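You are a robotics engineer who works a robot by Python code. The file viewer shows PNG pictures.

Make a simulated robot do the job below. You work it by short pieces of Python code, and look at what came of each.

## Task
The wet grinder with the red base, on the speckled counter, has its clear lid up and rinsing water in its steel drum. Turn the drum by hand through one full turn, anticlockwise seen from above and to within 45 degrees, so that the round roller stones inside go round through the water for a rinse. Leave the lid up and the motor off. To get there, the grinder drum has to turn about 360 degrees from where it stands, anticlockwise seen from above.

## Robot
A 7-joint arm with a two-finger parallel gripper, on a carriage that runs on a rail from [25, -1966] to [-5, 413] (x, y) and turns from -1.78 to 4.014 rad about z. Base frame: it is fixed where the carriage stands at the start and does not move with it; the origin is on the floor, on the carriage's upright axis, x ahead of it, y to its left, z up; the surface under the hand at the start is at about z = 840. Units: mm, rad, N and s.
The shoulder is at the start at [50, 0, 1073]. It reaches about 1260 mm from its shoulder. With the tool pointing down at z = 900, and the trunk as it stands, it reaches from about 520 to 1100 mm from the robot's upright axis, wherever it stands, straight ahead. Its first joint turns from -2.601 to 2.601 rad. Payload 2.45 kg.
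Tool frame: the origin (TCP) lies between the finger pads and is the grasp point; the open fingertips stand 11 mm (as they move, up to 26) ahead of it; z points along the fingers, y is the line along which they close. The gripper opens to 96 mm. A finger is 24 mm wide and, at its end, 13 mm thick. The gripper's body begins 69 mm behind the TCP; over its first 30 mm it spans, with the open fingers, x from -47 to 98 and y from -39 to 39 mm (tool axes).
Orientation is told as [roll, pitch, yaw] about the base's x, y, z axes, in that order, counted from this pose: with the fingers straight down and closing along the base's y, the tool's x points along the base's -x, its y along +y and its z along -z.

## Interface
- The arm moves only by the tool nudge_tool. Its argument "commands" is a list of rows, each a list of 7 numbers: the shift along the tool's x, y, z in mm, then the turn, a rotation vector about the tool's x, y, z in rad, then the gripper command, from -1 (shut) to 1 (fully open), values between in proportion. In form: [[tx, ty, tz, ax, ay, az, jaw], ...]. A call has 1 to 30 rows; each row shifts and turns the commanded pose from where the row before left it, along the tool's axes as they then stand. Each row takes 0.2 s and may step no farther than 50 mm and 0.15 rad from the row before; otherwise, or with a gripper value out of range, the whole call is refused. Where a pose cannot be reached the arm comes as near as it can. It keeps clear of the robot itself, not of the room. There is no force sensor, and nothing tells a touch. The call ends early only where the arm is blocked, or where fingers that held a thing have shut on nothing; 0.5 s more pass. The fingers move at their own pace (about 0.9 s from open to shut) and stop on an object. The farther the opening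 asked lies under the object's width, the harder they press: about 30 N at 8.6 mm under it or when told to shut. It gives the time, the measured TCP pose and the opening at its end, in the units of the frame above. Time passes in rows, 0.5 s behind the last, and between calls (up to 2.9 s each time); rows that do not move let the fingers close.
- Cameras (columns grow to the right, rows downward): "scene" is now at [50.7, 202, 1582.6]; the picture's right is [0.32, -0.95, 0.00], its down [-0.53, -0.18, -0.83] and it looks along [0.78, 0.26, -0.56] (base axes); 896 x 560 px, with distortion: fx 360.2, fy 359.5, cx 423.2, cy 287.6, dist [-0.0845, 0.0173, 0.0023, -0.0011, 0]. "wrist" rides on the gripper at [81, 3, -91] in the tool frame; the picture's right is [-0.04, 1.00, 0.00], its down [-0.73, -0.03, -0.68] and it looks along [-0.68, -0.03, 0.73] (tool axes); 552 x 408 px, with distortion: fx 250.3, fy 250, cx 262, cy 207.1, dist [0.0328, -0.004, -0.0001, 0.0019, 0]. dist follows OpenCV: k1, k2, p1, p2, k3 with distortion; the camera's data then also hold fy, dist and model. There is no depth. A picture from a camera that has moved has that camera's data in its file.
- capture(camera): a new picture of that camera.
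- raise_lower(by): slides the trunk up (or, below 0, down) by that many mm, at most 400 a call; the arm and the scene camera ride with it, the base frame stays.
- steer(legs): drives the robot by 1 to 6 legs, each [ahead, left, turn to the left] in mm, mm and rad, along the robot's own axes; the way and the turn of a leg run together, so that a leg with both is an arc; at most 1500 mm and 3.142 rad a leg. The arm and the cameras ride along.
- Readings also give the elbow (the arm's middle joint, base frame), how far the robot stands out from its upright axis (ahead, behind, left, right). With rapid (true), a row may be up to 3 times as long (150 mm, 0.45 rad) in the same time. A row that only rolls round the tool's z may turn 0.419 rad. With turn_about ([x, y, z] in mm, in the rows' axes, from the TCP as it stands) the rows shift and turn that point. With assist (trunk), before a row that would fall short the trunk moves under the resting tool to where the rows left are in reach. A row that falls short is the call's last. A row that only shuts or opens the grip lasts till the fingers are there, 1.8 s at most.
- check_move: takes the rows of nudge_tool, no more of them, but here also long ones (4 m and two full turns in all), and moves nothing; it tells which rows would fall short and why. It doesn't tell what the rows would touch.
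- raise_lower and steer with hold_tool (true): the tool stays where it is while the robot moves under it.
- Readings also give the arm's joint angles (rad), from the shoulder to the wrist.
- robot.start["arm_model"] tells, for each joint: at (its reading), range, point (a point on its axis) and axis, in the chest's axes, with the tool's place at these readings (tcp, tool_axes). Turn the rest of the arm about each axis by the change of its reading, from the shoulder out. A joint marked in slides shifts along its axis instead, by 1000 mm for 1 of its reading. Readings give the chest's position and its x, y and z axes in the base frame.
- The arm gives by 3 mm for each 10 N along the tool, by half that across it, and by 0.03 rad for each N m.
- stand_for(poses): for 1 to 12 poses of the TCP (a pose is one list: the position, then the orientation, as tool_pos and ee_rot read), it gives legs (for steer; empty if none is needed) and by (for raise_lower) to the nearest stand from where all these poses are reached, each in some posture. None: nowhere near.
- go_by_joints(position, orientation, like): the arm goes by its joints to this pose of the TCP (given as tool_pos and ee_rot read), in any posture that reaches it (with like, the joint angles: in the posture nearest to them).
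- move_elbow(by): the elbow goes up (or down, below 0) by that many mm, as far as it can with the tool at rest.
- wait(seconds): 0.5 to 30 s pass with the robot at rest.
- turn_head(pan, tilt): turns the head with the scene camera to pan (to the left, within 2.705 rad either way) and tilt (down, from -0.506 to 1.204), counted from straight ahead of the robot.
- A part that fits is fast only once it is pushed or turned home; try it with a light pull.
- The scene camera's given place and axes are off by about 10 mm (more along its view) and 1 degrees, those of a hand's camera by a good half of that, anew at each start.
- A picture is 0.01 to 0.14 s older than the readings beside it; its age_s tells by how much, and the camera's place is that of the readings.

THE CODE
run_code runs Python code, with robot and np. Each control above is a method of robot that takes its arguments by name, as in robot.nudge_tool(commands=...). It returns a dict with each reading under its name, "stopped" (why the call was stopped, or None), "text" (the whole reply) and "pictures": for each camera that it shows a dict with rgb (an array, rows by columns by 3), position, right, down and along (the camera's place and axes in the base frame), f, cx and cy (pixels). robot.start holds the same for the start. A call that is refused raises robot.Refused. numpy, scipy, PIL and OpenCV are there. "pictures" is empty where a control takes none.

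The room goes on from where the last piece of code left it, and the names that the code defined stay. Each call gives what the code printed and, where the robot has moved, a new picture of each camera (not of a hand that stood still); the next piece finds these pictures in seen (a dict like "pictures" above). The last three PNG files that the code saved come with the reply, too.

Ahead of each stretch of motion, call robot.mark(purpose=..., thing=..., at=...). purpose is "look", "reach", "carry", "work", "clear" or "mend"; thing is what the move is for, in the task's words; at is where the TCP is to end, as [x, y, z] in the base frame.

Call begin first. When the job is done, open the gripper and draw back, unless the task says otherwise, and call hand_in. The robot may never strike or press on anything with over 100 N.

Request:
begin()

```text
The code runs in /workdir/runs/start0.
time_s: 0.0
tool_pos: [806.1, 430.4, 1111.1]
ee_rot: [0.0, -0.001, -0.001]
grip_width: 95.7
joint angles: [-0.518, 1.857, 0.23, 0.216, 0.0, -1.857, 0.518]
elbow: [722.1, 383.4, 1300.1]
trunk travel left (down, up): [-578.0, 132.0]
robot x, y, heading: [-2.5, -1.9, 0.002]
stands out: [856.0, 218.0, 625.0, 2178.0]
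chest position: [-1.1, -0.1, 1072.4]
chest axes: [[1.0, 0.0, 0.0], [0.0, 1.0, 0.0], [0.0, 0.0, 1.0]]
head pan, tilt: [0.321, 0.597]
at 0 s; pictures: scene, wrist
```

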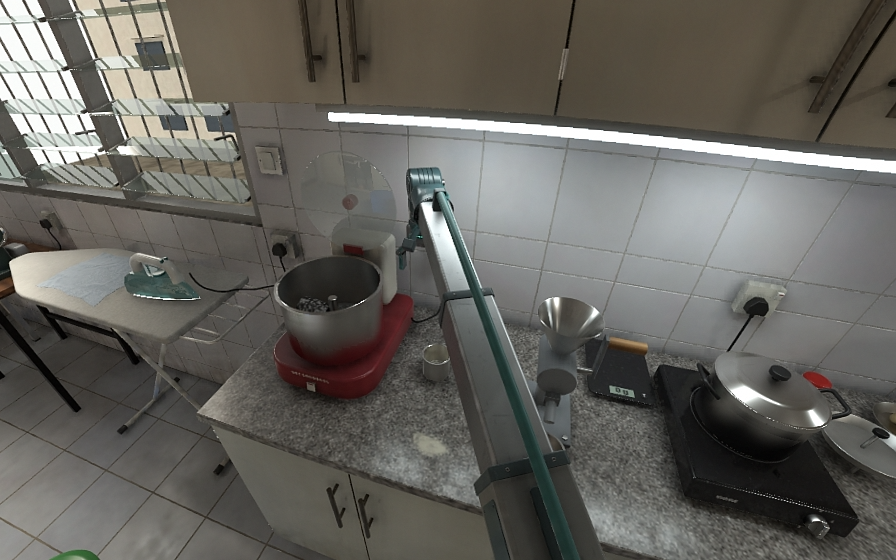

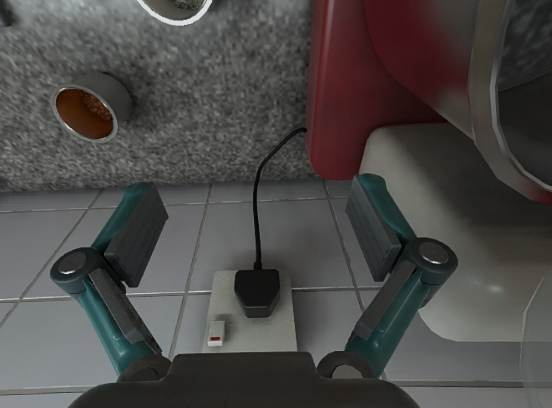

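```python
import cv2, json
from PIL import Image
s=robot.start
for k,v in s.items():
    if k!='pictures': print(k,':',v)
for c,p in s['pictures'].items():
    print(c,{k:v for k,v in p.items() if k!='rgb'})
im=s['pictures']['scene']['rgb']
Image.fromarray(im[130:420,240:480]).resize((960,1160),Image.LANCZOS).save('a.png')
Image.fromarray(s['pictures']['wrist']['rgb']).resize((1104,816),Image.LANCZOS).save('b.png')
print([m for m in dir(robot) if not m.startswith('_')])
```

```text
stopped : None
text : time_s: 0.0
tool_pos: [806.1, 430.4, 1111.1]
ee_rot: [0.0, -0.001, -0.001]
grip_width: 95.7
joint angles: [-0.518, 1.857, 0.23, 0.216, 0.0, -1.857, 0.518]
elbow: [722.1, 383.4, 1300.1]
trunk travel left (down, up): [-578.0, 132.0]
robot x, y, heading: [-2.5, -1.9, 0.002]
stands out: [856.0, 218.0, 625.0, 2178.0]
chest position: [-1.1, -0.1, 1072.4]
chest axes: [[1.0, 0.0, 0.0], [0.0, 1.0, 0.0], [0.0, 0.0, 1.0]]
head pan, tilt: [0.321, 0.597]
time_s : 0.0
tool_pos : [806.1, 430.4, 1111.1]
ee_rot : [0.0, -0.001, -0.001]
grip_width : 95.7
joint angles : [-0.518, 1.857, 0.23, 0.216, 0.0, -1.857, 0.518]
elbow : [722.1, 383.4, 1300.1]
trunk travel left (down, up) : [-578.0, 132.0]
robot x, y, heading : [-2.5, -1.9, 0.002]
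stands out : [856.0, 218.0, 625.0, 2178.0]
chest position : [-1.1, -0.1, 1072.4]
chest axes : [[1.0, 0.0, 0.0], [0.0, 1.0, 0.0], [0.0, 0.0, 1.0]]
head pan, tilt : [0.321, 0.597]
arm_model : {'at': [-0.51801, 1.85633, 0.22969, 0.2166, 0.0, -1.85633, 0.51784], 'range': [[-2.56563, 2.56563], [0.66323, 2.40855], [0.0, 0.29671], [0.0, 0.29671], [-2.86234, 2.86234], [-2.00713, 2.00713], [-3.00197, 3.00197]], 'point': [[50.0, 0.0, -130.0], [50.0, 0.0, 0.0], [525.0, 270.7, 160.5], [722.2, 383.1, 227.1], [722.2, 383.1, 227.1], [805.6, 430.6, 255.3], [805.6, 430.6, 190.3]], 'axis': [[0.0, 0.0, -1.0], [0.4951, -0.8688, 0.0], [0.8336, 0.4751, 0.2817], [0.8336, 0.4751, 0.2817], [0.8336, 0.4751, 0.2817], [0.4951, -0.8688, 0.0], [0.0, 0.0, -1.0]], 'slides': [False, False, True, True, False, False, False], 'tcp': [805.6, 430.6, 38.7], 'tool_axes': [[-1.0, 0.0, 0.0], [0.0, 1.0, 0.0], [0.0, 0.0, -1.0]]}
scene {'position': array([  50.7,  202. , 1582.6]), 'right': array([ 0.3164, -0.9486,  0.    ]), 'down': array([-0.5329, -0.1777, -0.8273]), 'along': array([ 0.7848,  0.2617, -0.5617]), 'f': 360.2, 'cx': 423.2, 'cy': 287.6, 'fy': 359.5, 'dist': array([-0.0845,  0.0173,  0.0023, -0.0011,  0.    ]), 'model': 'radial', 'age_s': 0.031}
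wrist {'position': array([ 724.6,  435.2, 1200.6]), 'right': array([ 4.050e-02,  9.992e-01, -8.000e-04]), 'down': array([ 0.7334, -0.0291,  0.6792]), 'along': array([ 0.6786, -0.0282, -0.7339]), 'f': 250.3, 'cx': 262.0, 'cy': 207.1, 'fy': 250.0, 'dist': array([ 0.0328, -0.004 , -0.0001,  0.0019,  0.    ]), 'model': 'radial', 'age_s': 0.041}
['Refused', 'start']
at 0 s; pictures: a.png, b.png
```

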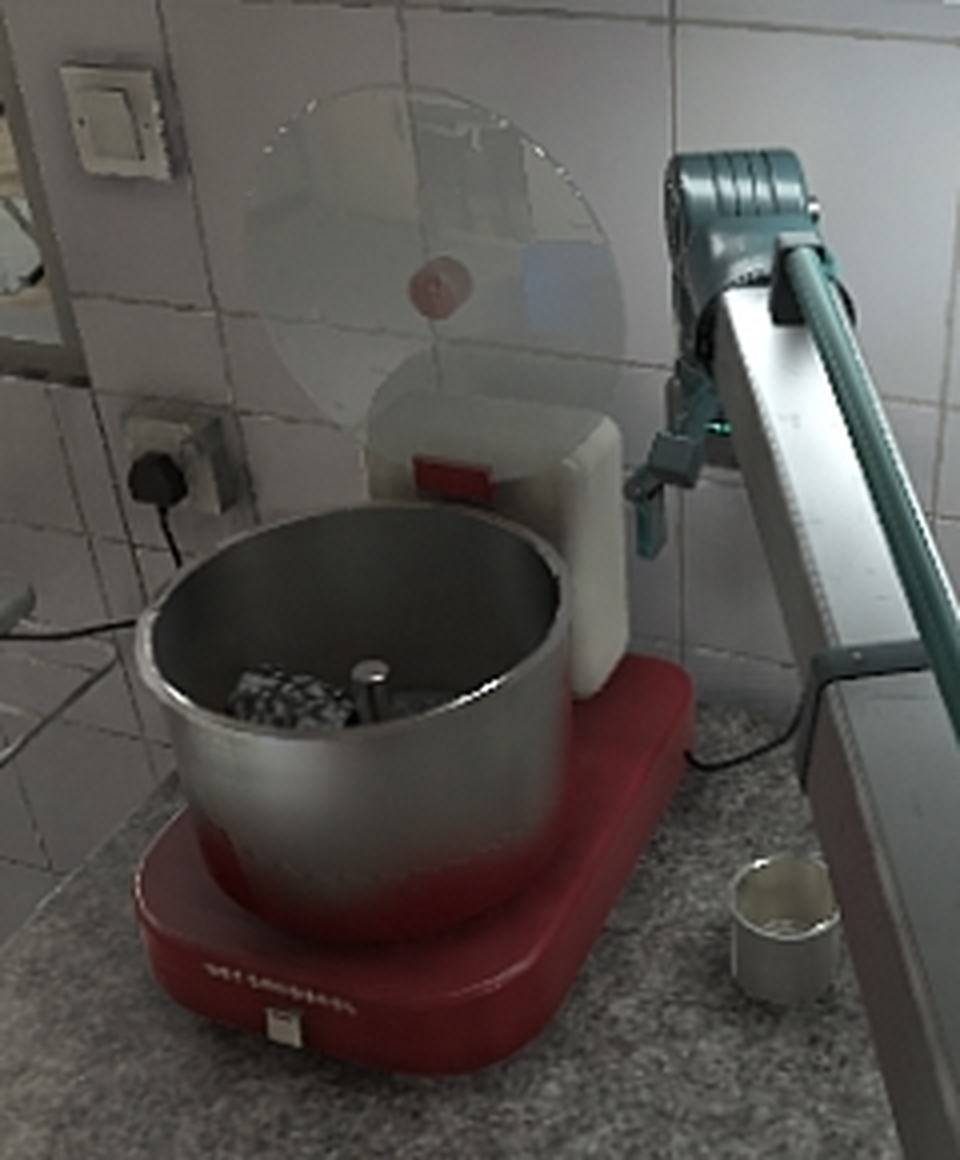

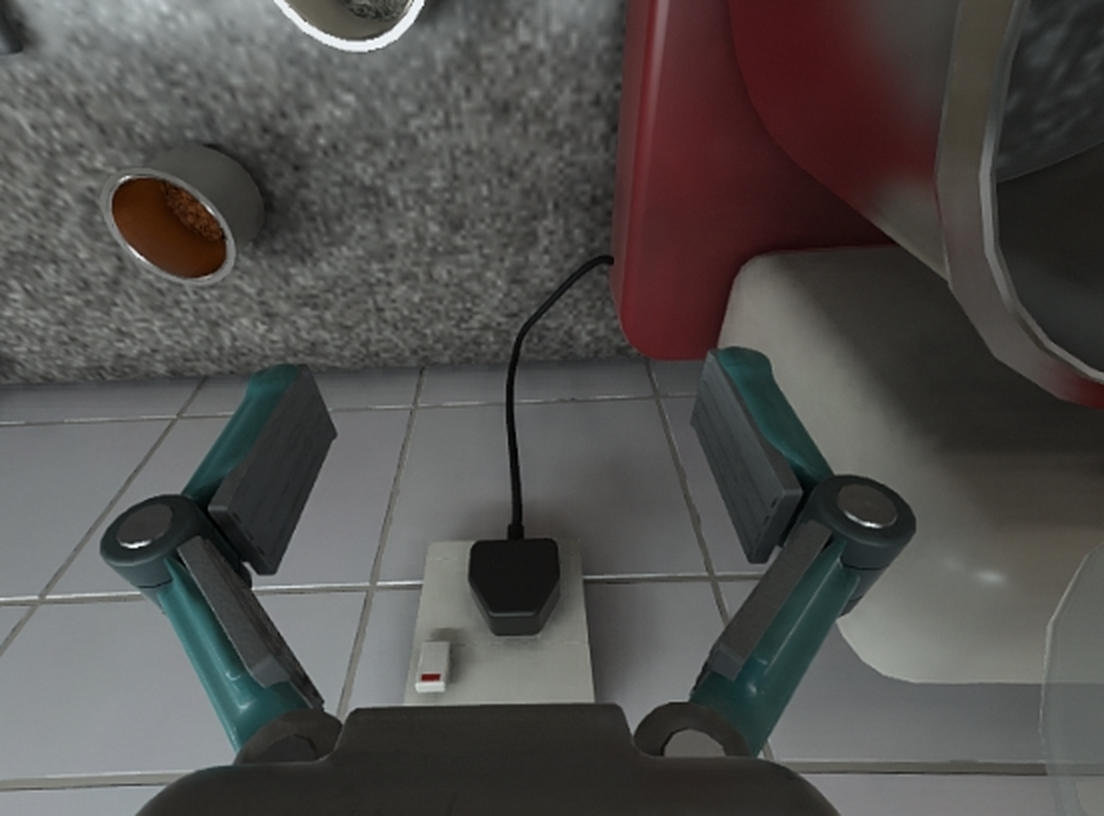

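```python
def K(p): return np.array([[p['f'],0,p['cx']],[0,p['fy'],p['cy']],[0,0,1.]])
def Rc(p): return np.array([p['right'],p['down'],p['along']])
def ray(p,uv):
    uv=np.array(uv,float).reshape(-1,1,2)
    n=cv2.undistortPointsIter(uv,K(p),np.array(p['dist']),None,None,(cv2.TERM_CRITERIA_COUNT|cv2.TERM_CRITERIA_EPS,50,1e-9)).reshape(-1,2)
    d=np.c_[n,np.ones(len(n))]@Rc(p)
    return d/np.linalg.norm(d,axis=1)[:,None]
def onz(p,uv,z):
    d=ray(p,uv);o=np.array(p['position'])
    return o+d*((z-o[2])/d[:,2])[:,None]
def proj(p,P):
    P=np.array(P,float).reshape(-1,3)
    c=(P-np.array(p['position']))@Rc(p).T
    uv,_=cv2.projectPoints(c,np.zeros(3),np.zeros(3),K(p),np.array(p['dist']))
    return uv.reshape(-1,2)
S0=s['pictures']['scene'];W0=s['pictures']['wrist']
def crop(p,x0,y0,x1,y1,k,name,gam=1.0,pts=None,grid=10):
    im=p['rgb'][y0:y1,x0:x1].astype(float)/255
    im=(im**gam*255).astype(np.uint8)
    im=cv2.resize(im,None,fx=k,fy=k,interpolation=cv2.INTER_CUBIC)
    if grid:
        for x in range((x0//grid+1)*grid,x1,grid):
            X=int((x-x0+.5)*k); cv2.line(im,(X,0),(X,8),(255,255,0),1); cv2.putText(im,str(x),(X-12,20),0,.38,(255,255,0),1)
        for y in range((y0//grid+1)*grid,y1,grid):
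            Y=int((y-y0+.5)*k); cv2.line(im,(0,Y),(8,Y),(255,255,0),1); cv2.putText(im,str(y),(10,Y+4),0,.38,(255,255,0),1)
    if pts is not None:
        for u,v in pts:
            if abs(u)<1e4 and abs(v)<1e4: cv2.circle(im,(int((u-x0+.5)*k),int((v-y0+.5)*k)),1,(0,255,0),-1)
    Image.fromarray(im).save(name)
crop(S0,265,220,405,380,7,'a.png',0.7)
crop(W0,400,0,552,230,5,'b.png',0.7,grid=20)
```

```text
at 0 s; pictures: a.png, b.png
```

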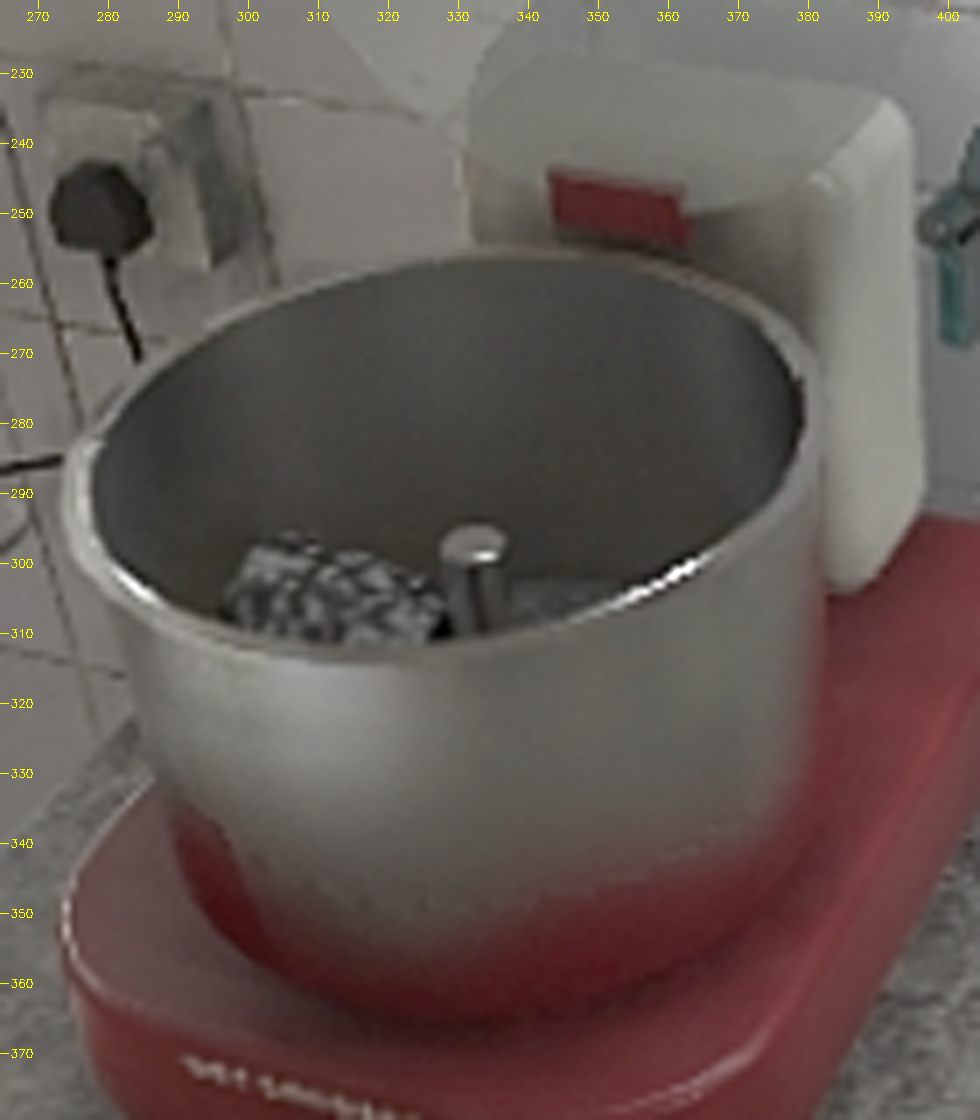

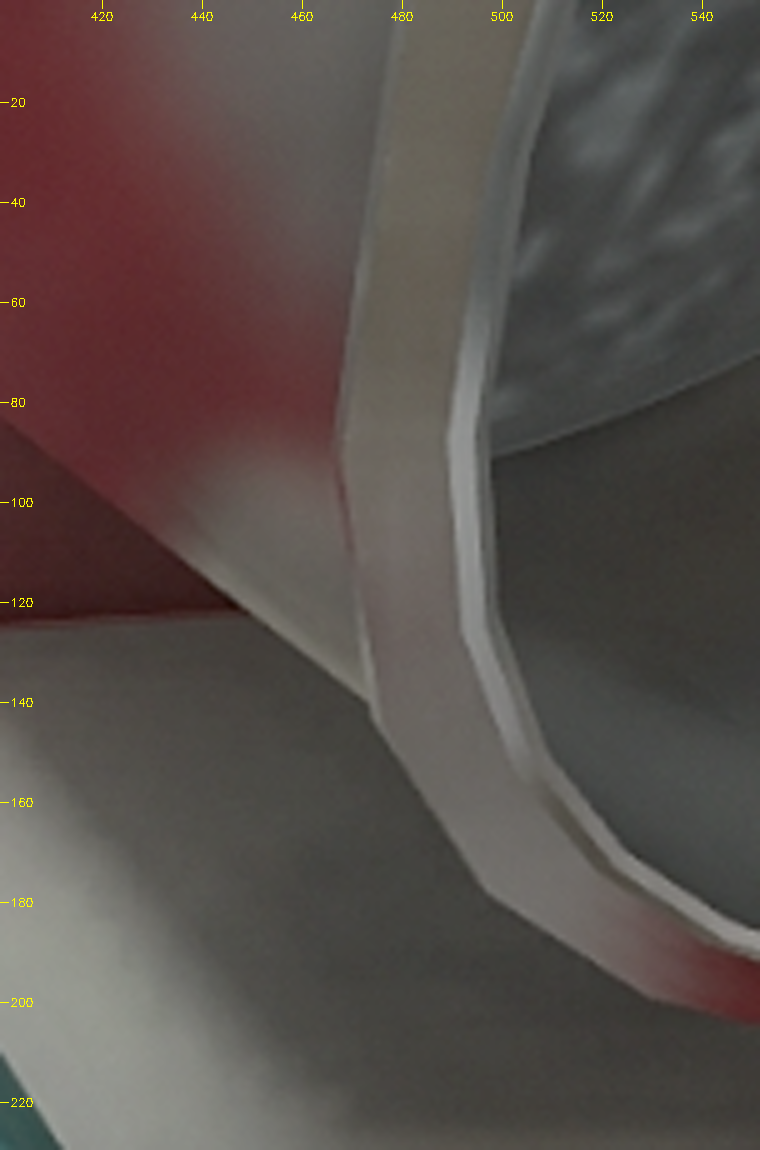

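```python
from scipy.optimize import least_squares
def uncrop(pts,x0,y0,k): return np.array(pts,float)/k-.5+[x0,y0]
si=uncrop([(92,480),(110,425),(160,375),(230,326),(320,288),(420,265),(520,259),(620,267),(700,291),(760,330),(795,375),(803,415),(785,465),(740,520),(680,562),(600,600),(510,628),(420,642),(330,644),(250,632),(180,606),(120,560),(98,520)],265,220,7)
wi=uncrop([(575,5),(545,100),(520,230),(497,370),(492,440),(497,530),(502,620),(548,755),(625,850),(735,922)],400,0,5)
def res(x):
    r=[]
    for p,uv in((S0,si),(W0,wi)):
        P=onz(p,uv,x[2]); r+=list(np.hypot(P[:,0]-x[0],P[:,1]-x[1])-x[3])
    return r
f=least_squares(res,[720,620,1080,115]);print(f.x,np.round(f.fun,1))
for z in(1060,1080,1100,1120):
    P=onz(S0,si,z)
    g=least_squares(lambda x:np.hypot(P[:,0]-x[0],P[:,1]-x[1])-x[2],[720,620,115]);print(z,g.x,np.std(g.fun))
    P=onz(W0,wi,z)
    g=least_squares(lambda x:np.hypot(P[:,0]-x[0],P[:,1]-x[1])-x[2],[720,620,115]);print('  w',z,g.x,np.std(g.fun))
def tri(*obs):
    A=np.zeros((3,3));b=np.zeros(3)
    for p,uv in obs:
        d=ray(p,uv)[0];M=np.eye(3)-np.outer(d,d);A+=M;b+=M@p['position']
    X=np.linalg.solve(A,b)
    return X,[np.round(proj(p,X)[0]-uv,1) for p,uv in obs]
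print('cord',tri((S0,(411.5,318.5)),(W0,(305,130))))
print('finger tip in scene',proj(S0,[[806,430.4+48,1100],[806,430.4+61,1100],[794,430.4+54,1100]]))
print('wall/counter',onz(W0,[(100,188),(210,183),(322,180)],840))
```

```text
[ 735.74293844  693.3813495  1057.3275604   135.43222483] [ 1.3  3.   1.2  2.6  3.   2.  -0.7 -1.6 -3.3 -5.  -4.5 -4.1 -5.6 -5.8
 -6.2 -5.6 -4.1 -3.  -1.6 -1.2 -1.2 -0.7 -0.2 15.  13.7 10.9  8.   6.4
  3.7  1.7 -2.4 -6.2 -9.4]
1060 [732.50446477 694.88218294 133.08355198] 0.7896309519213115
  w 1060 [699.31873334 693.79104265 158.06078876] 0.2208625331083196
1080 [706.41168004 676.01948937 127.99041949] 0.7594116273165895
  w 1080 [702.9149306  657.00711053 135.577035  ] 0.18944538757373358
1100 [680.31889532 657.1567958  122.89728699] 0.7291923027118686
  w 1100 [706.51112786 620.22317842 113.09328125] 0.15802824203911015
1120 [654.22611059 638.29410223 117.8041545 ] 0.6989729781071414
  w 1120 [710.10732511 583.43924633  90.60952752] 0.1266110965044771
cord (array([881.86127227, 502.4071772 , 866.3823708 ]), [array([ 4.7, -0.4]), array([10.1, -4.5])])
finger tip in scene [[414.27053322 267.50642392]
 [409.57827864 266.69815768]
 [410.51480617 269.39830507]]
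wall/counter [[999.03996599 128.81314052 840.        ]
 [995.14131776 330.11375266 840.        ]
 [996.57642411 530.57916601 840.        ]]
at 0 s; pictures: none, as the robot has not moved
```

```python
from scipy.spatial.transform import Rotation as Rot
from scipy.interpolate import CubicSpline
R0=np.diag([-1.,1,-1])
def RR(rpy): return Rot.from_euler('xyz',rpy).as_matrix()@R0
cmd={'p':np.array(s['tool_pos'],float),'R':RR([0,0,0])}
def jaw(w): return float(np.clip(w/48-1,-1,1))
def mkrows(path):
    p,R=cmd['p'].copy(),cmd['R'].copy();rows=[]
    for q,yaw,j in path:
        Rn=RR([0,0,yaw]);q=np.array(q,float)
        rows.append([*map(float,R.T@(q-p)),*map(float,Rot.from_matrix(R.T@Rn).as_rotvec()),float(j)]);p,R=q,Rn
    return rows,p,R
log=[]
def go(path):
    rows,p,R=mkrows(path)
    r=robot.nudge_tool(commands=rows)
    cmd['p'],cmd['R']=p,R
    log.append(r)
    print('stopped',r['stopped'],'t',r['time_s'],'pos',r['tool_pos'],'rot',r['ee_rot'],'w',r['grip_width'],'err',np.round(np.array(r['tool_pos'])-p,1),'q',r['joint angles'],'chest',r['chest position'])
    return r
def bez(P,t):
    P=[np.array(x,float) for x in P]
    while len(P)>1: P=[a*(1-t)+b*t for a,b in zip(P[:-1],P[1:])]
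    return P[0]
# check the whole plan first
C=np.array([704.,640]);Rg=127;zg=1072
plan=[((700,630,1152),0,0),((704,767,1130),0,0),((704,767,zg),0,0)]+[((*(C+Rg*np.array([np.cos(a),np.sin(a)])),zg),a-np.pi/2,0) for a in np.radians(np.arange(100,271,10))]
print(robot.check_move(commands=mkrows(plan)[0])['text'])
n=9
path=[(bez([cmd['p'],(775,440,1165),(705,520,1152),(700,630,1152)],(i+1)/n),0,jaw(96-(96-50)*(i+1)/n)) for i in range(n)]
print(np.round([p[0] for p in path]))
robot.mark(purpose='reach',thing='grinder drum',at=[704,767,1072])
r1=go(path)
print(r1['pictures'].keys())
```

```text
every row is in reach
[[ 794.  436. 1127.]
 [ 781.  447. 1138.]
 [ 766.  462. 1146.]
 [ 751.  481. 1150.]
 [ 736.  505. 1153.]
 [ 723.  531. 1153.]
 [ 712.  562. 1153.]
 [ 704.  594. 1152.]
 [ 700.  630. 1152.]]
stopped None t 2.5 pos [698.2, 628.3, 1153.5] rot [0.0, -0.003, -0.001] w 49.6 err [-1.8 -1.7  1.5] q [-0.771, 1.888, 0.251, 0.239, -0.002, -1.887, 0.771] chest [-1.1, -0.2, 1072.4]
dict_keys([])
at 2 s; pictures: scene, wrist
```

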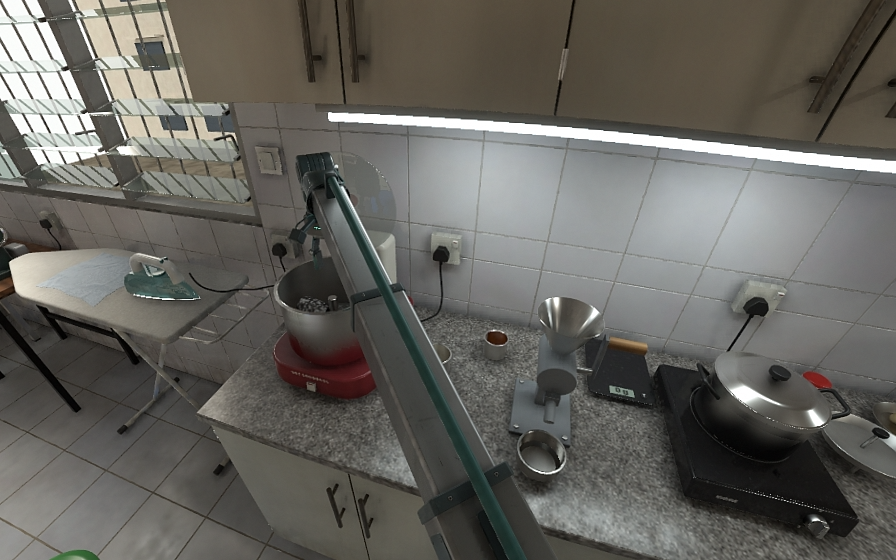

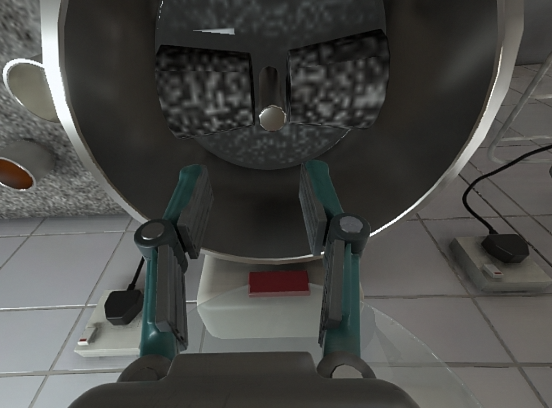

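```python
S1,W1=seen['scene'],seen['wrist']
c=robot.capture(camera='wrist');print(c['text'])
W1b=c['pictures']['wrist']
for p in (W1,W1b,S1): print({k:v for k,v in p.items() if k in('position','right','down','along','age_s')})
crop(W1b,0,0,276,300,4,'a.png',0.7,grid=20)
crop(W1b,276,0,552,300,4,'b.png',0.7,grid=20)
crop(S1,240,130,520,400,4,'c.png',0.7,grid=20)
```

```text
taken
{'position': array([ 616.3,  633.9, 1241.9]), 'right': array([0.04  , 0.9992, 0.0014]), 'down': array([ 0.7312, -0.0302,  0.6815]), 'along': array([ 0.6811, -0.0261, -0.7318]), 'age_s': 0.012}
{'position': array([ 616.3,  633.9, 1241.9]), 'right': array([0.04  , 0.9992, 0.0014]), 'down': array([ 0.7312, -0.0302,  0.6815]), 'along': array([ 0.6811, -0.0261, -0.7318]), 'age_s': 0.012}
{'position': array([  50.8,  201.8, 1582.6]), 'right': array([ 3.162e-01, -9.487e-01, -1.000e-04]), 'down': array([-0.5329, -0.1776, -0.8273]), 'along': array([ 0.7848,  0.2617, -0.5617]), 'age_s': 0.036}
at 2 s; pictures: a.png, b.png, c.png
```

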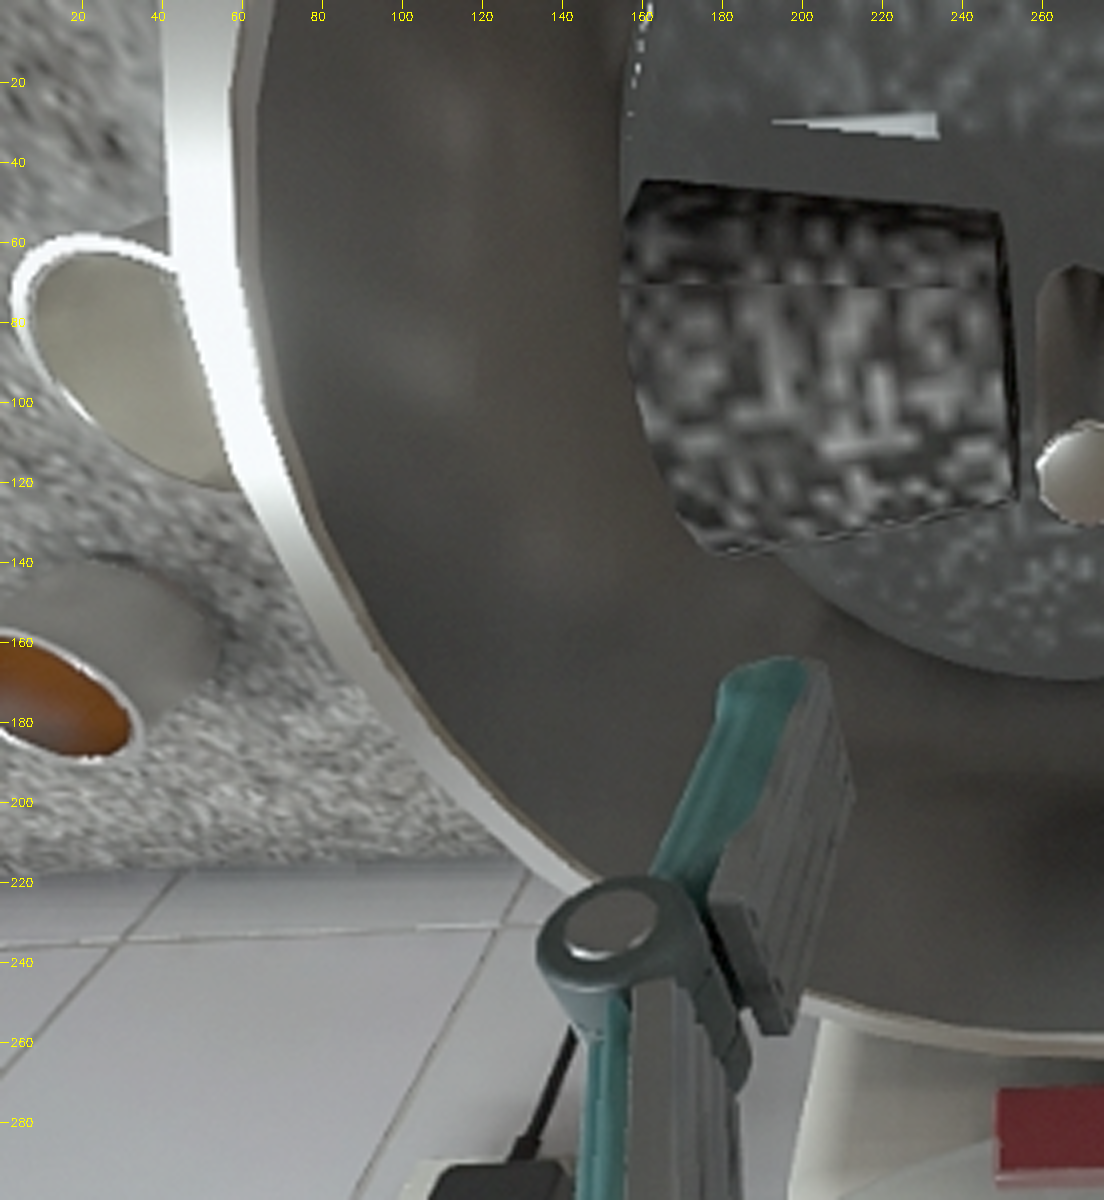

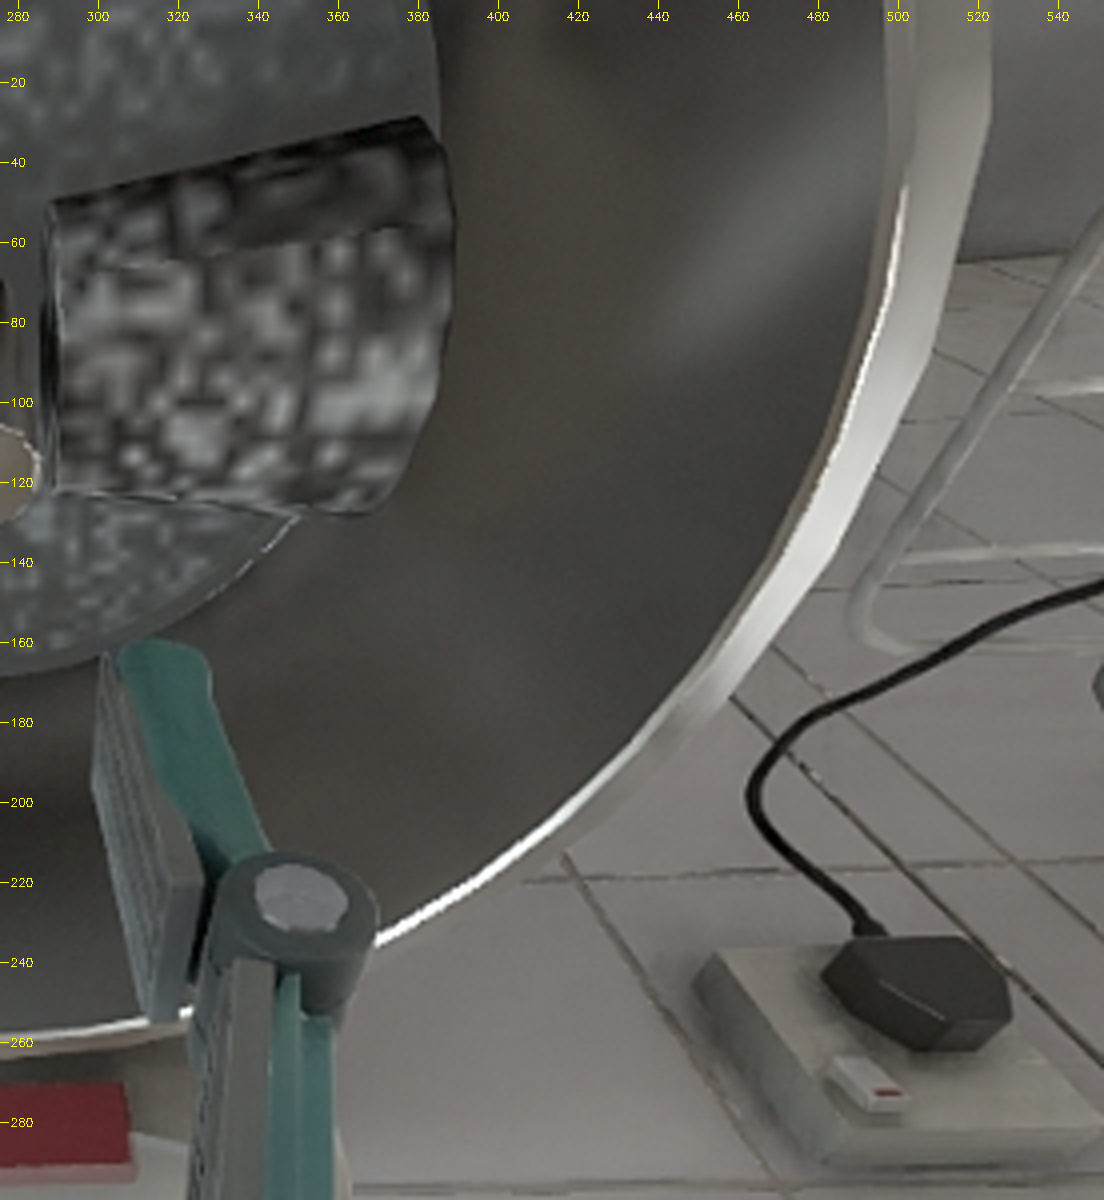

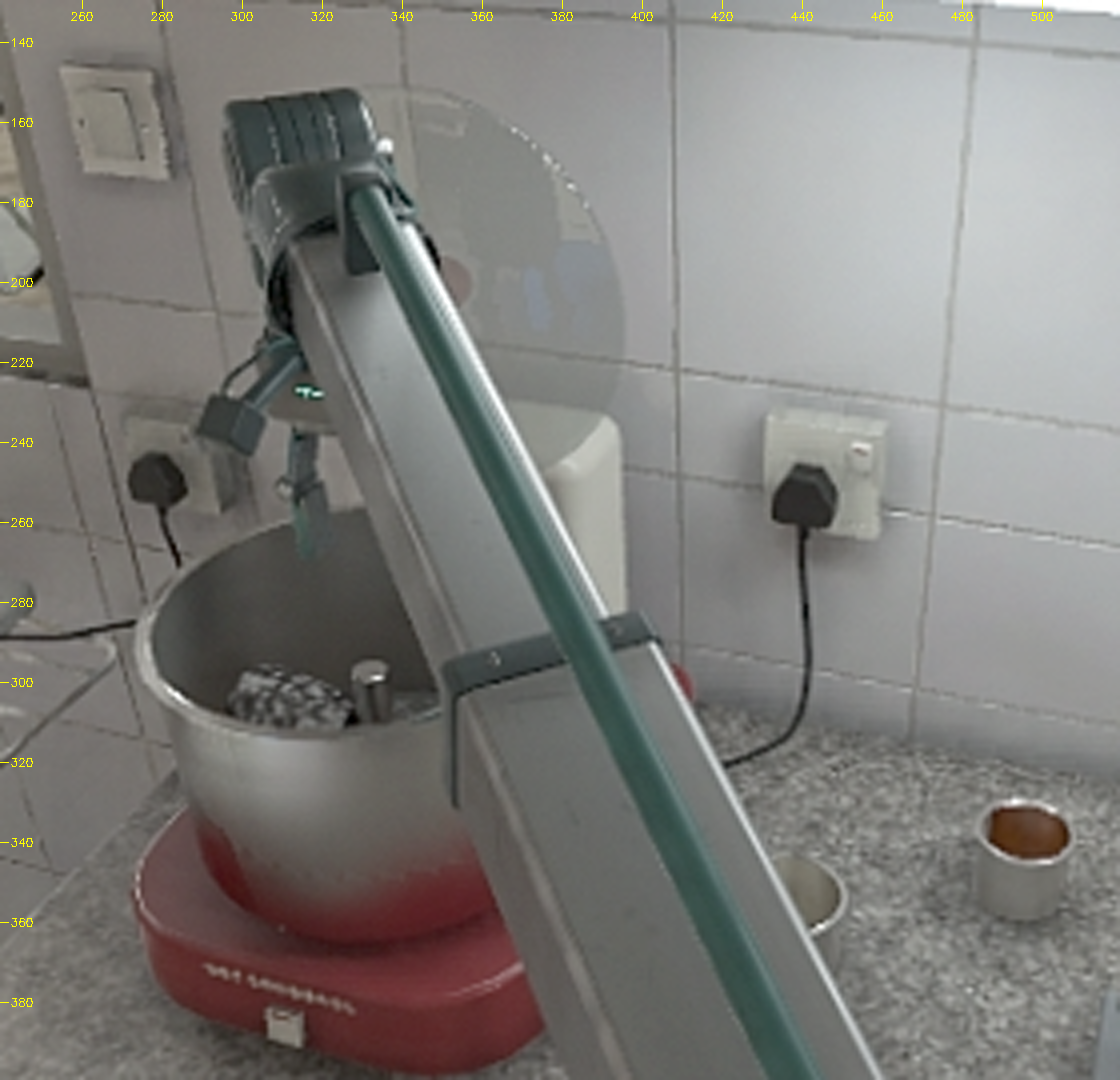

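```python
w1i=np.r_[uncrop([(276,5),(260,110),(259,230),(272,350),(303,460),(340,560),(390,652),(447,735),(510,805),(575,862),(830,997),(920,1017),(1020,1030)],0,0,4),
          uncrop([(50,1027),(130,1019),(400,917),(480,868),(560,808),(630,742),(700,660),(760,568),(815,460),(858,335),(880,200),(888,100),(884,10)],276,0,4)]
w1o=np.r_[uncrop([(162,10),(171,255),(232,465),(335,660),(480,812)],0,0,4),uncrop([(991,110),(932,352),(836,555),(725,700),(575,835)],276,0,4)]
def res(x):
    r=[]
    for p,uv in((W1b,w1i),(W0,wi)):
        P=onz(p,uv,x[2]); r+=list(np.hypot(P[:,0]-x[0],P[:,1]-x[1])-x[3])
    return r
f=least_squares(res,[704,640,1089,124]);print(f.x,np.round(f.fun,1))
P=onz(W1b,w1o,f.x[2]);print('outer',np.round(np.hypot(*(P[:,:2]-f.x[:2]).T),1))
for z in (1060,1050,1040,1030,1020): print('post',onz(W1b,[(272,117.5)],z))
crop(W0,30,160,290,370,4,'a.png',0.7,grid=20)
crop(W0,230,150,490,370,4,'b.png',0.7,grid=20)
crop(W1b,0,200,220,408,5,'c.png',0.7,grid=20)
```

```text
[ 704.32203381  638.6458194  1090.01263886  124.56550011] [-0.8 -0.6 -0.5 -0.3 -0.6 -0.1  0.1  0.7  1.   1.1  1.2 -0.1 -0.4 -1.3
 -0.1 -1.3 -0.8 -0.   0.3  0.6  0.5  0.6  0.5 -0.   0.1  0.  -0.   0.1
 -0.2 -0.1 -0.1 -0.3  0.2  0.3  0.2 -0. ]
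outer [134.  134.7 134.7 135.1 132.5 135.1 135.3 135.8 135.  133.1]
post [[ 694.9940236   638.41118349 1060.        ]]
post [[ 699.3202481   638.65918698 1050.        ]]
post [[ 703.6464726   638.90719047 1040.        ]]
post [[ 707.9726971   639.15519396 1030.        ]]
post [[ 712.29892159  639.40319745 1020.        ]]
at 2 s; pictures: a.png, b.png, c.png
```

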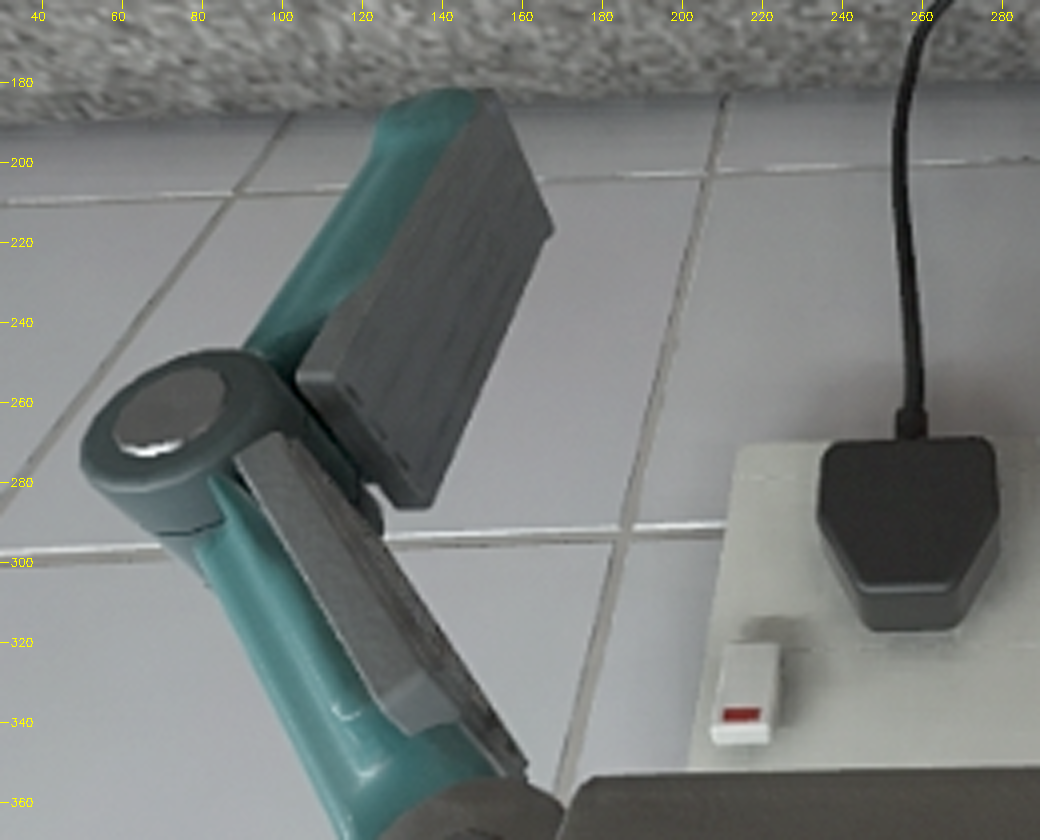

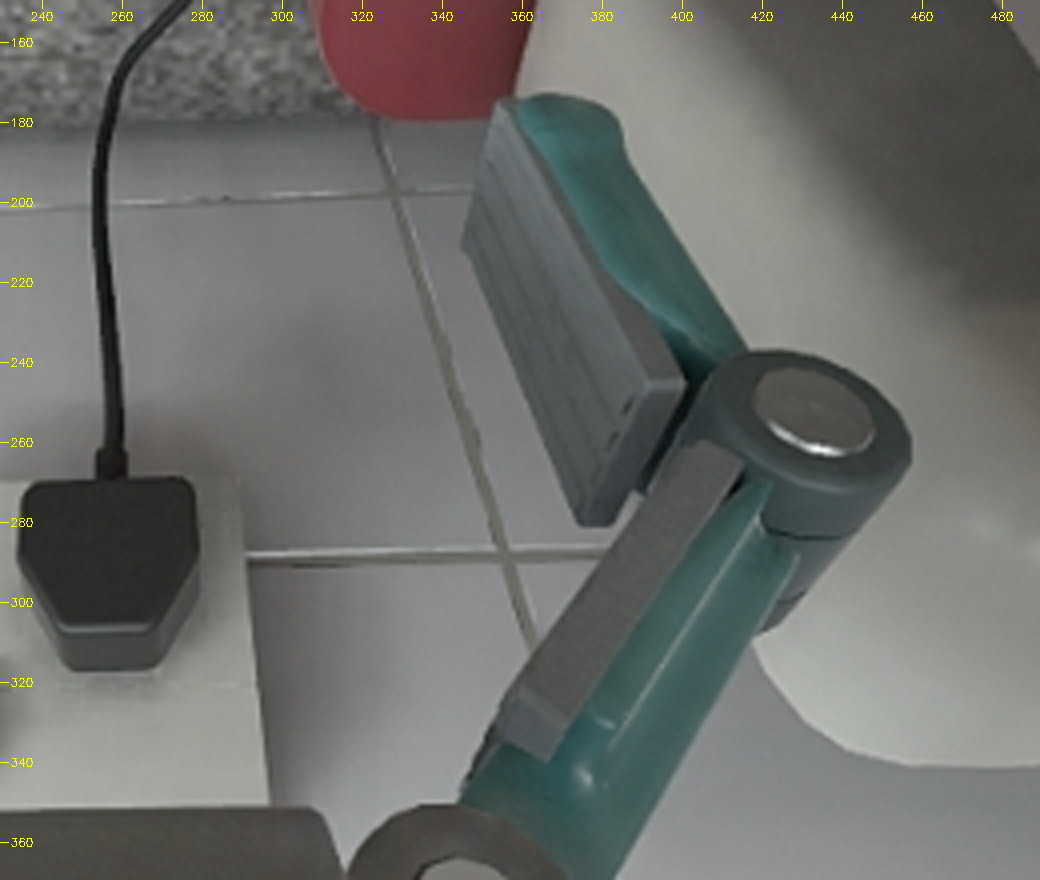

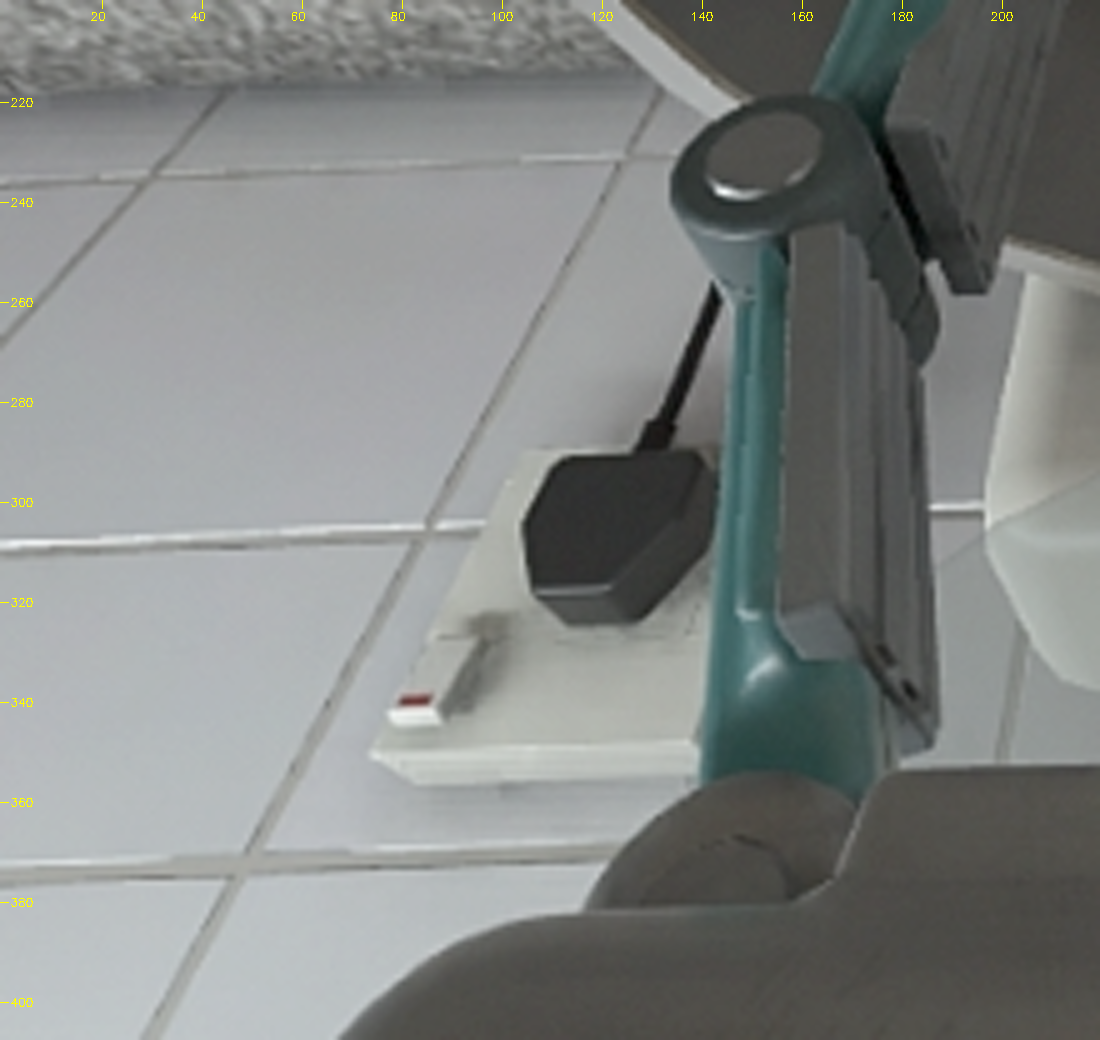

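```python
def toolcam(p,r):
    R=RR(r['ee_rot']);return R.T@(np.array(p['position'])-r['tool_pos']),Rc(p)@R
print(toolcam(W0,s),toolcam(W1b,r1),sep='\n')
tc,Rtc=toolcam(W0,s)
def toolpose(p):
    R=Rc(p).T@Rtc; U,_,V=np.linalg.svd(R);R=U@V
    return np.array(p['position'])-R@tc,R
print(toolpose(W1b))
def corr(p,e,tool=False):
    t,R=(np.zeros(3),np.eye(3)) if tool else toolpose(p)
    A=(R@Rot.from_rotvec(e[3:6]).as_matrix()@Rtc.T).T
    q=dict(p);q['position']=t+R@(tc+e[:3]);q['right'],q['down'],q['along']=A;return q
padO=np.r_[uncrop([(493,92),(553,230),(335,375),(430,507)],30,160,4),uncrop([(499,100),(461,245),(645,382),(580,525)],230,150,4)]
padH=np.r_[uncrop([(825,662),(855,797),(752,905),(790,1033)],0,0,4),uncrop([(103,652),(92,785),(172,882),(150,1018)],276,0,4)]
pinO=np.r_[uncrop([(170,409)],30,160,4),uncrop([(814,411)],230,150,4)]
pinH=np.r_[uncrop([(612,922)],0,0,4),uncrop([(302,898)],276,0,4)]
m0=uncrop([(236,191),(712,174),(624,535),(741,714)],30,160,4)
m1=uncrop([(152,176),(624,158),(426,531),(415,700)],0,200,5)
def pads(w,zt,hw,L): return [(x,sg*w/2,z) for sg in(-1,1) for z in(zt,zt-L) for x in(hw,-hw)]
def res(x,v=False):
    e=x[:6];T=corr(W0,e,True);hw,L,zt0,zt1,px,py,pz=x[10:17]
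    r=[(proj(T,pads(95.7,zt0,hw,L))-padO).ravel()/.7,(proj(T,pads(49.6,zt1,hw,L))-padH).ravel()/.7,
       (proj(T,[(px,-47.85-py,zt0+pz),(px,47.85+py,zt0+pz)])-pinO).ravel()/.4,(proj(T,[(px,-24.8-py,zt1+pz),(px,24.8+py,zt1+pz)])-pinH).ravel()/.4]
    A,B=corr(W0,e),corr(W1b,e)
    for p,uv in((B,w1i),(A,wi)):
        P=onz(p,uv,x[8]); r.append((np.hypot(P[:,0]-x[6],P[:,1]-x[7])-x[9])/.6)
    r+= [e[:3]/4,e[3:]/.008,[(hw-11)/.7,(zt0-11)/.7]]
    if v: [print(np.round(a,1)) for a in r]
    return np.concatenate(r)
f=least_squares(res,[0,0,0,0,0,0,704,639,1090,124.5,11,37,11,22,13,17,-40],x_scale=[1,1,1,.002,.002,.002]+[1]*11)
print(np.round(f.x,4));res(f.x,True);print(np.round(np.sqrt(np.diag(np.linalg.inv(f.jac.T@f.jac))),4))
E=f.x[:6].copy()
for a,b in zip(m0,m1): print(tri((corr(W0,E),a),(corr(W1b,E),b)))
```

```text
(array([ 81.41521851,   4.71849761, -89.58146   ]), array([[-3.94999602e-02,  9.99240000e-01,  8.39500373e-04],
       [-7.34107566e-01, -2.83665856e-02, -6.78466232e-01],
       [-6.77893622e-01, -2.75213860e-02,  7.34578261e-01]]))
(array([ 81.63999087,   5.51809721, -88.64531851]), array([[-0.0390048 ,  0.9992395 , -0.00128299],
       [-0.73327104, -0.02946879, -0.67930325],
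       [-0.6789273 , -0.02541889,  0.73384008]]))
(array([ 698.09440158,  629.34074237, 1152.65635014]), array([[-9.99990815e-01,  4.34300039e-04,  4.26405354e-03],
       [ 4.43601370e-04,  9.99997524e-01,  2.18063202e-03],
       [-4.26309593e-03,  2.18250353e-03, -9.99988531e-01]]))
[-5.1820000e-01  1.0703000e+00  4.3534000e+00 -1.0400000e-02
  3.4000000e-03 -5.4000000e-03  7.0413450e+02  6.4287050e+02
  1.0848329e+03  1.2506740e+02  1.1110400e+01  4.1635900e+01
  1.0866900e+01  2.4071700e+01  1.1577700e+01  1.2437700e+01
 -4.4758300e+01]
[-1.4 -0.6 -3.  -2.   0.9  0.7  0.5  1.   1.8  1.1  2.1 -1.1 -0.5  1.2
 -1.7  0.1]
[-1.3  0.2 -1.5 -0.8  0.6 -2.3  3.5  0.9  1.2 -1.   0.9 -0.6 -3.8  0.4
 -3.8  1.8]
[ 0.2 -0.1  1.2 -1.6]
[1.3 0.9 0.  1. ]
[-1.  -0.6 -0.6 -0.1 -0.7  0.1  0.2  1.1  1.4  1.5  1.3 -0.7 -1.  -2.2
 -0.  -1.6 -0.7  0.5  1.1  1.4  1.   0.9  0.6 -0.6 -0.5 -0.7]
[ 0.2  0.4 -0.2 -0.1 -0.1 -0.6  0.1  0.4  0.2  0. ]
[-0.1  0.3  1.1]
[-1.3  0.4 -0.7]
[ 0.2 -0.2]
[0.2615 0.3636 0.7923 0.002  0.0029 0.0024 0.5631 0.3795 0.7594 0.1884
 0.1115 0.2592 0.6896 0.7081 0.407  0.2844 0.3915]
(array([1012.63713663,  128.2661566 ,  870.54855768]), [array([0.4, 0.5]), array([-0.4, -0.4])])
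(array([1000.48371116,  338.25413274,  882.00961505]), [array([-0. ,  0.1]), array([-0.1, -0. ])])
(array([1007.05492409,  334.05065781, 1039.41477718]), [array([-0. , -0.7]), array([-0.1,  0.5])])
(array([ 968.60497681,  385.03347536, 1105.81117937]), [array([ 0. , -0.9]), array([-0.2,  0.7])])
at 2 s; pictures: none, as the robot has not moved
```

```python
C=np.array([704.2,642.]);Rg=129;th0=np.radians(95)
def onrim(a,z,r=None): return np.array([*(C+(r or Rg)*np.array([np.cos(a),np.sin(a)])),z])
tgt=onrim(th0,1124);n=7
def ease(t): return t*t*(3-2*t)*.6+.4*t
path=[(bez([cmd['p'],(697,715,1152),onrim(th0,1150),tgt],ease((i+1)/n)),(th0-np.pi/2)*(i+1)/n,jaw(50)) for i in range(n)]
ck=robot.check_move(commands=mkrows(path)[0])['text'];print(ck)
if ck.startswith('every row'):
    robot.mark(purpose='reach',thing='grinder drum',at=onrim(th0,1080).tolist())
    r2=go(path)
```

```text
every row is in reach
stopped None t 4.4 pos [691.4, 770.6, 1122.5] rot [0.0, 0.001, 0.086] w 49.6 err [-1.6  0.1 -1.5] q [-0.876, 1.831, 0.295, 0.283, 0.0, -1.833, 0.789] chest [-1.1, -0.1, 1072.4]
at 4 s; pictures: scene, wrist
```

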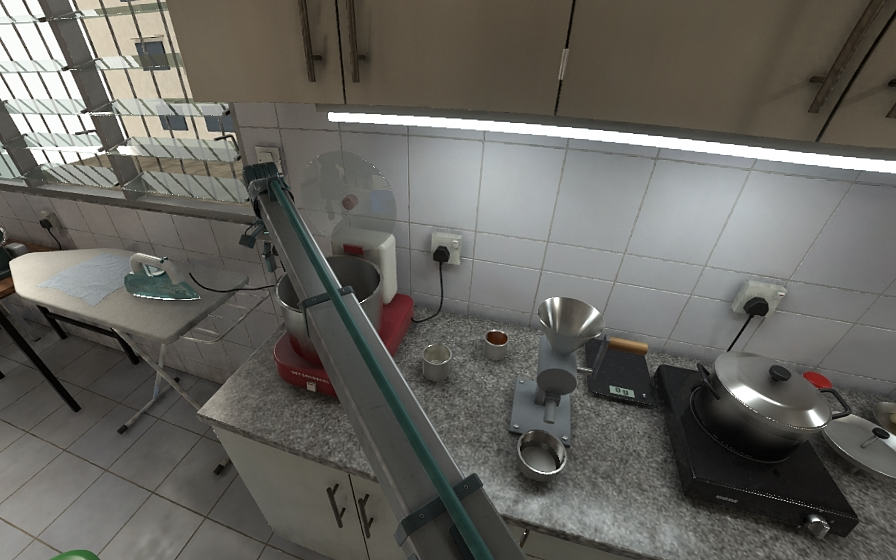

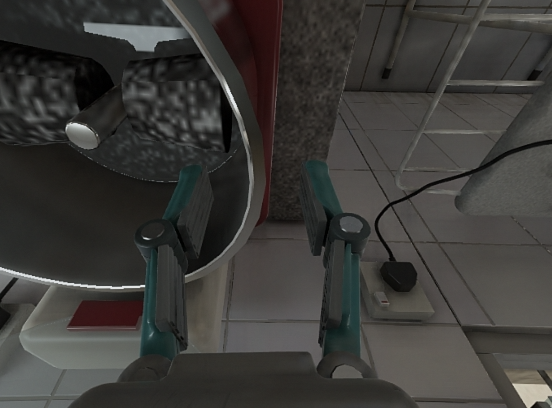

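```python
S2,W2=seen['scene'],seen['wrist']
def circ(c,r,z,n=120): 
    a=np.linspace(0,2*np.pi,n,endpoint=False);return np.c_[c[0]+r*np.cos(a),c[1]+r*np.sin(a),np.full(n,z)]
x=f.x
pts=proj(corr(W2,E),np.r_[circ(x[6:8],125,x[8]),circ(x[6:8],135.5,x[8])])
crop(W2,0,0,290,200,4,'a.png',0.7,pts,grid=20)
crop(W2,0,170,290,380,4,'b.png',0.7,pts,grid=20)
print('post',tri((corr(W1b,E),(272,117.5)),(corr(W2,E),(82,135.5))))
print('hinge',tri((corr(W1b,E),(249,291.5)),(corr(W2,E),(67,327))),tri((corr(W1b,E),(249,271.5)),(corr(W2,E),(82,301))))
print(toolpose(W2))
```

```text
post (array([ 703.46529205,  642.55849294, 1036.04589404]), [array([0. , 0.3]), array([-0.2, -0.4])])
hinge (array([ 836.80923984,  616.52863386, 1117.44364874]), [array([0.1, 0.5]), array([-0. , -0.6])]) (array([ 838.80374868,  615.71762152, 1094.09348746]), [array([0. , 0.2]), array([-0. , -0.3])])
(array([ 691.54046328,  768.65779338, 1123.94190656]), array([[-9.96241346e-01, -8.66205402e-02,  2.51588039e-04],
       [-8.66201843e-02,  9.96240701e-01,  1.18720451e-03],
       [-3.53478540e-04,  1.16094961e-03, -9.99999264e-01]]))
at 4 s; pictures: a.png, b.png
```

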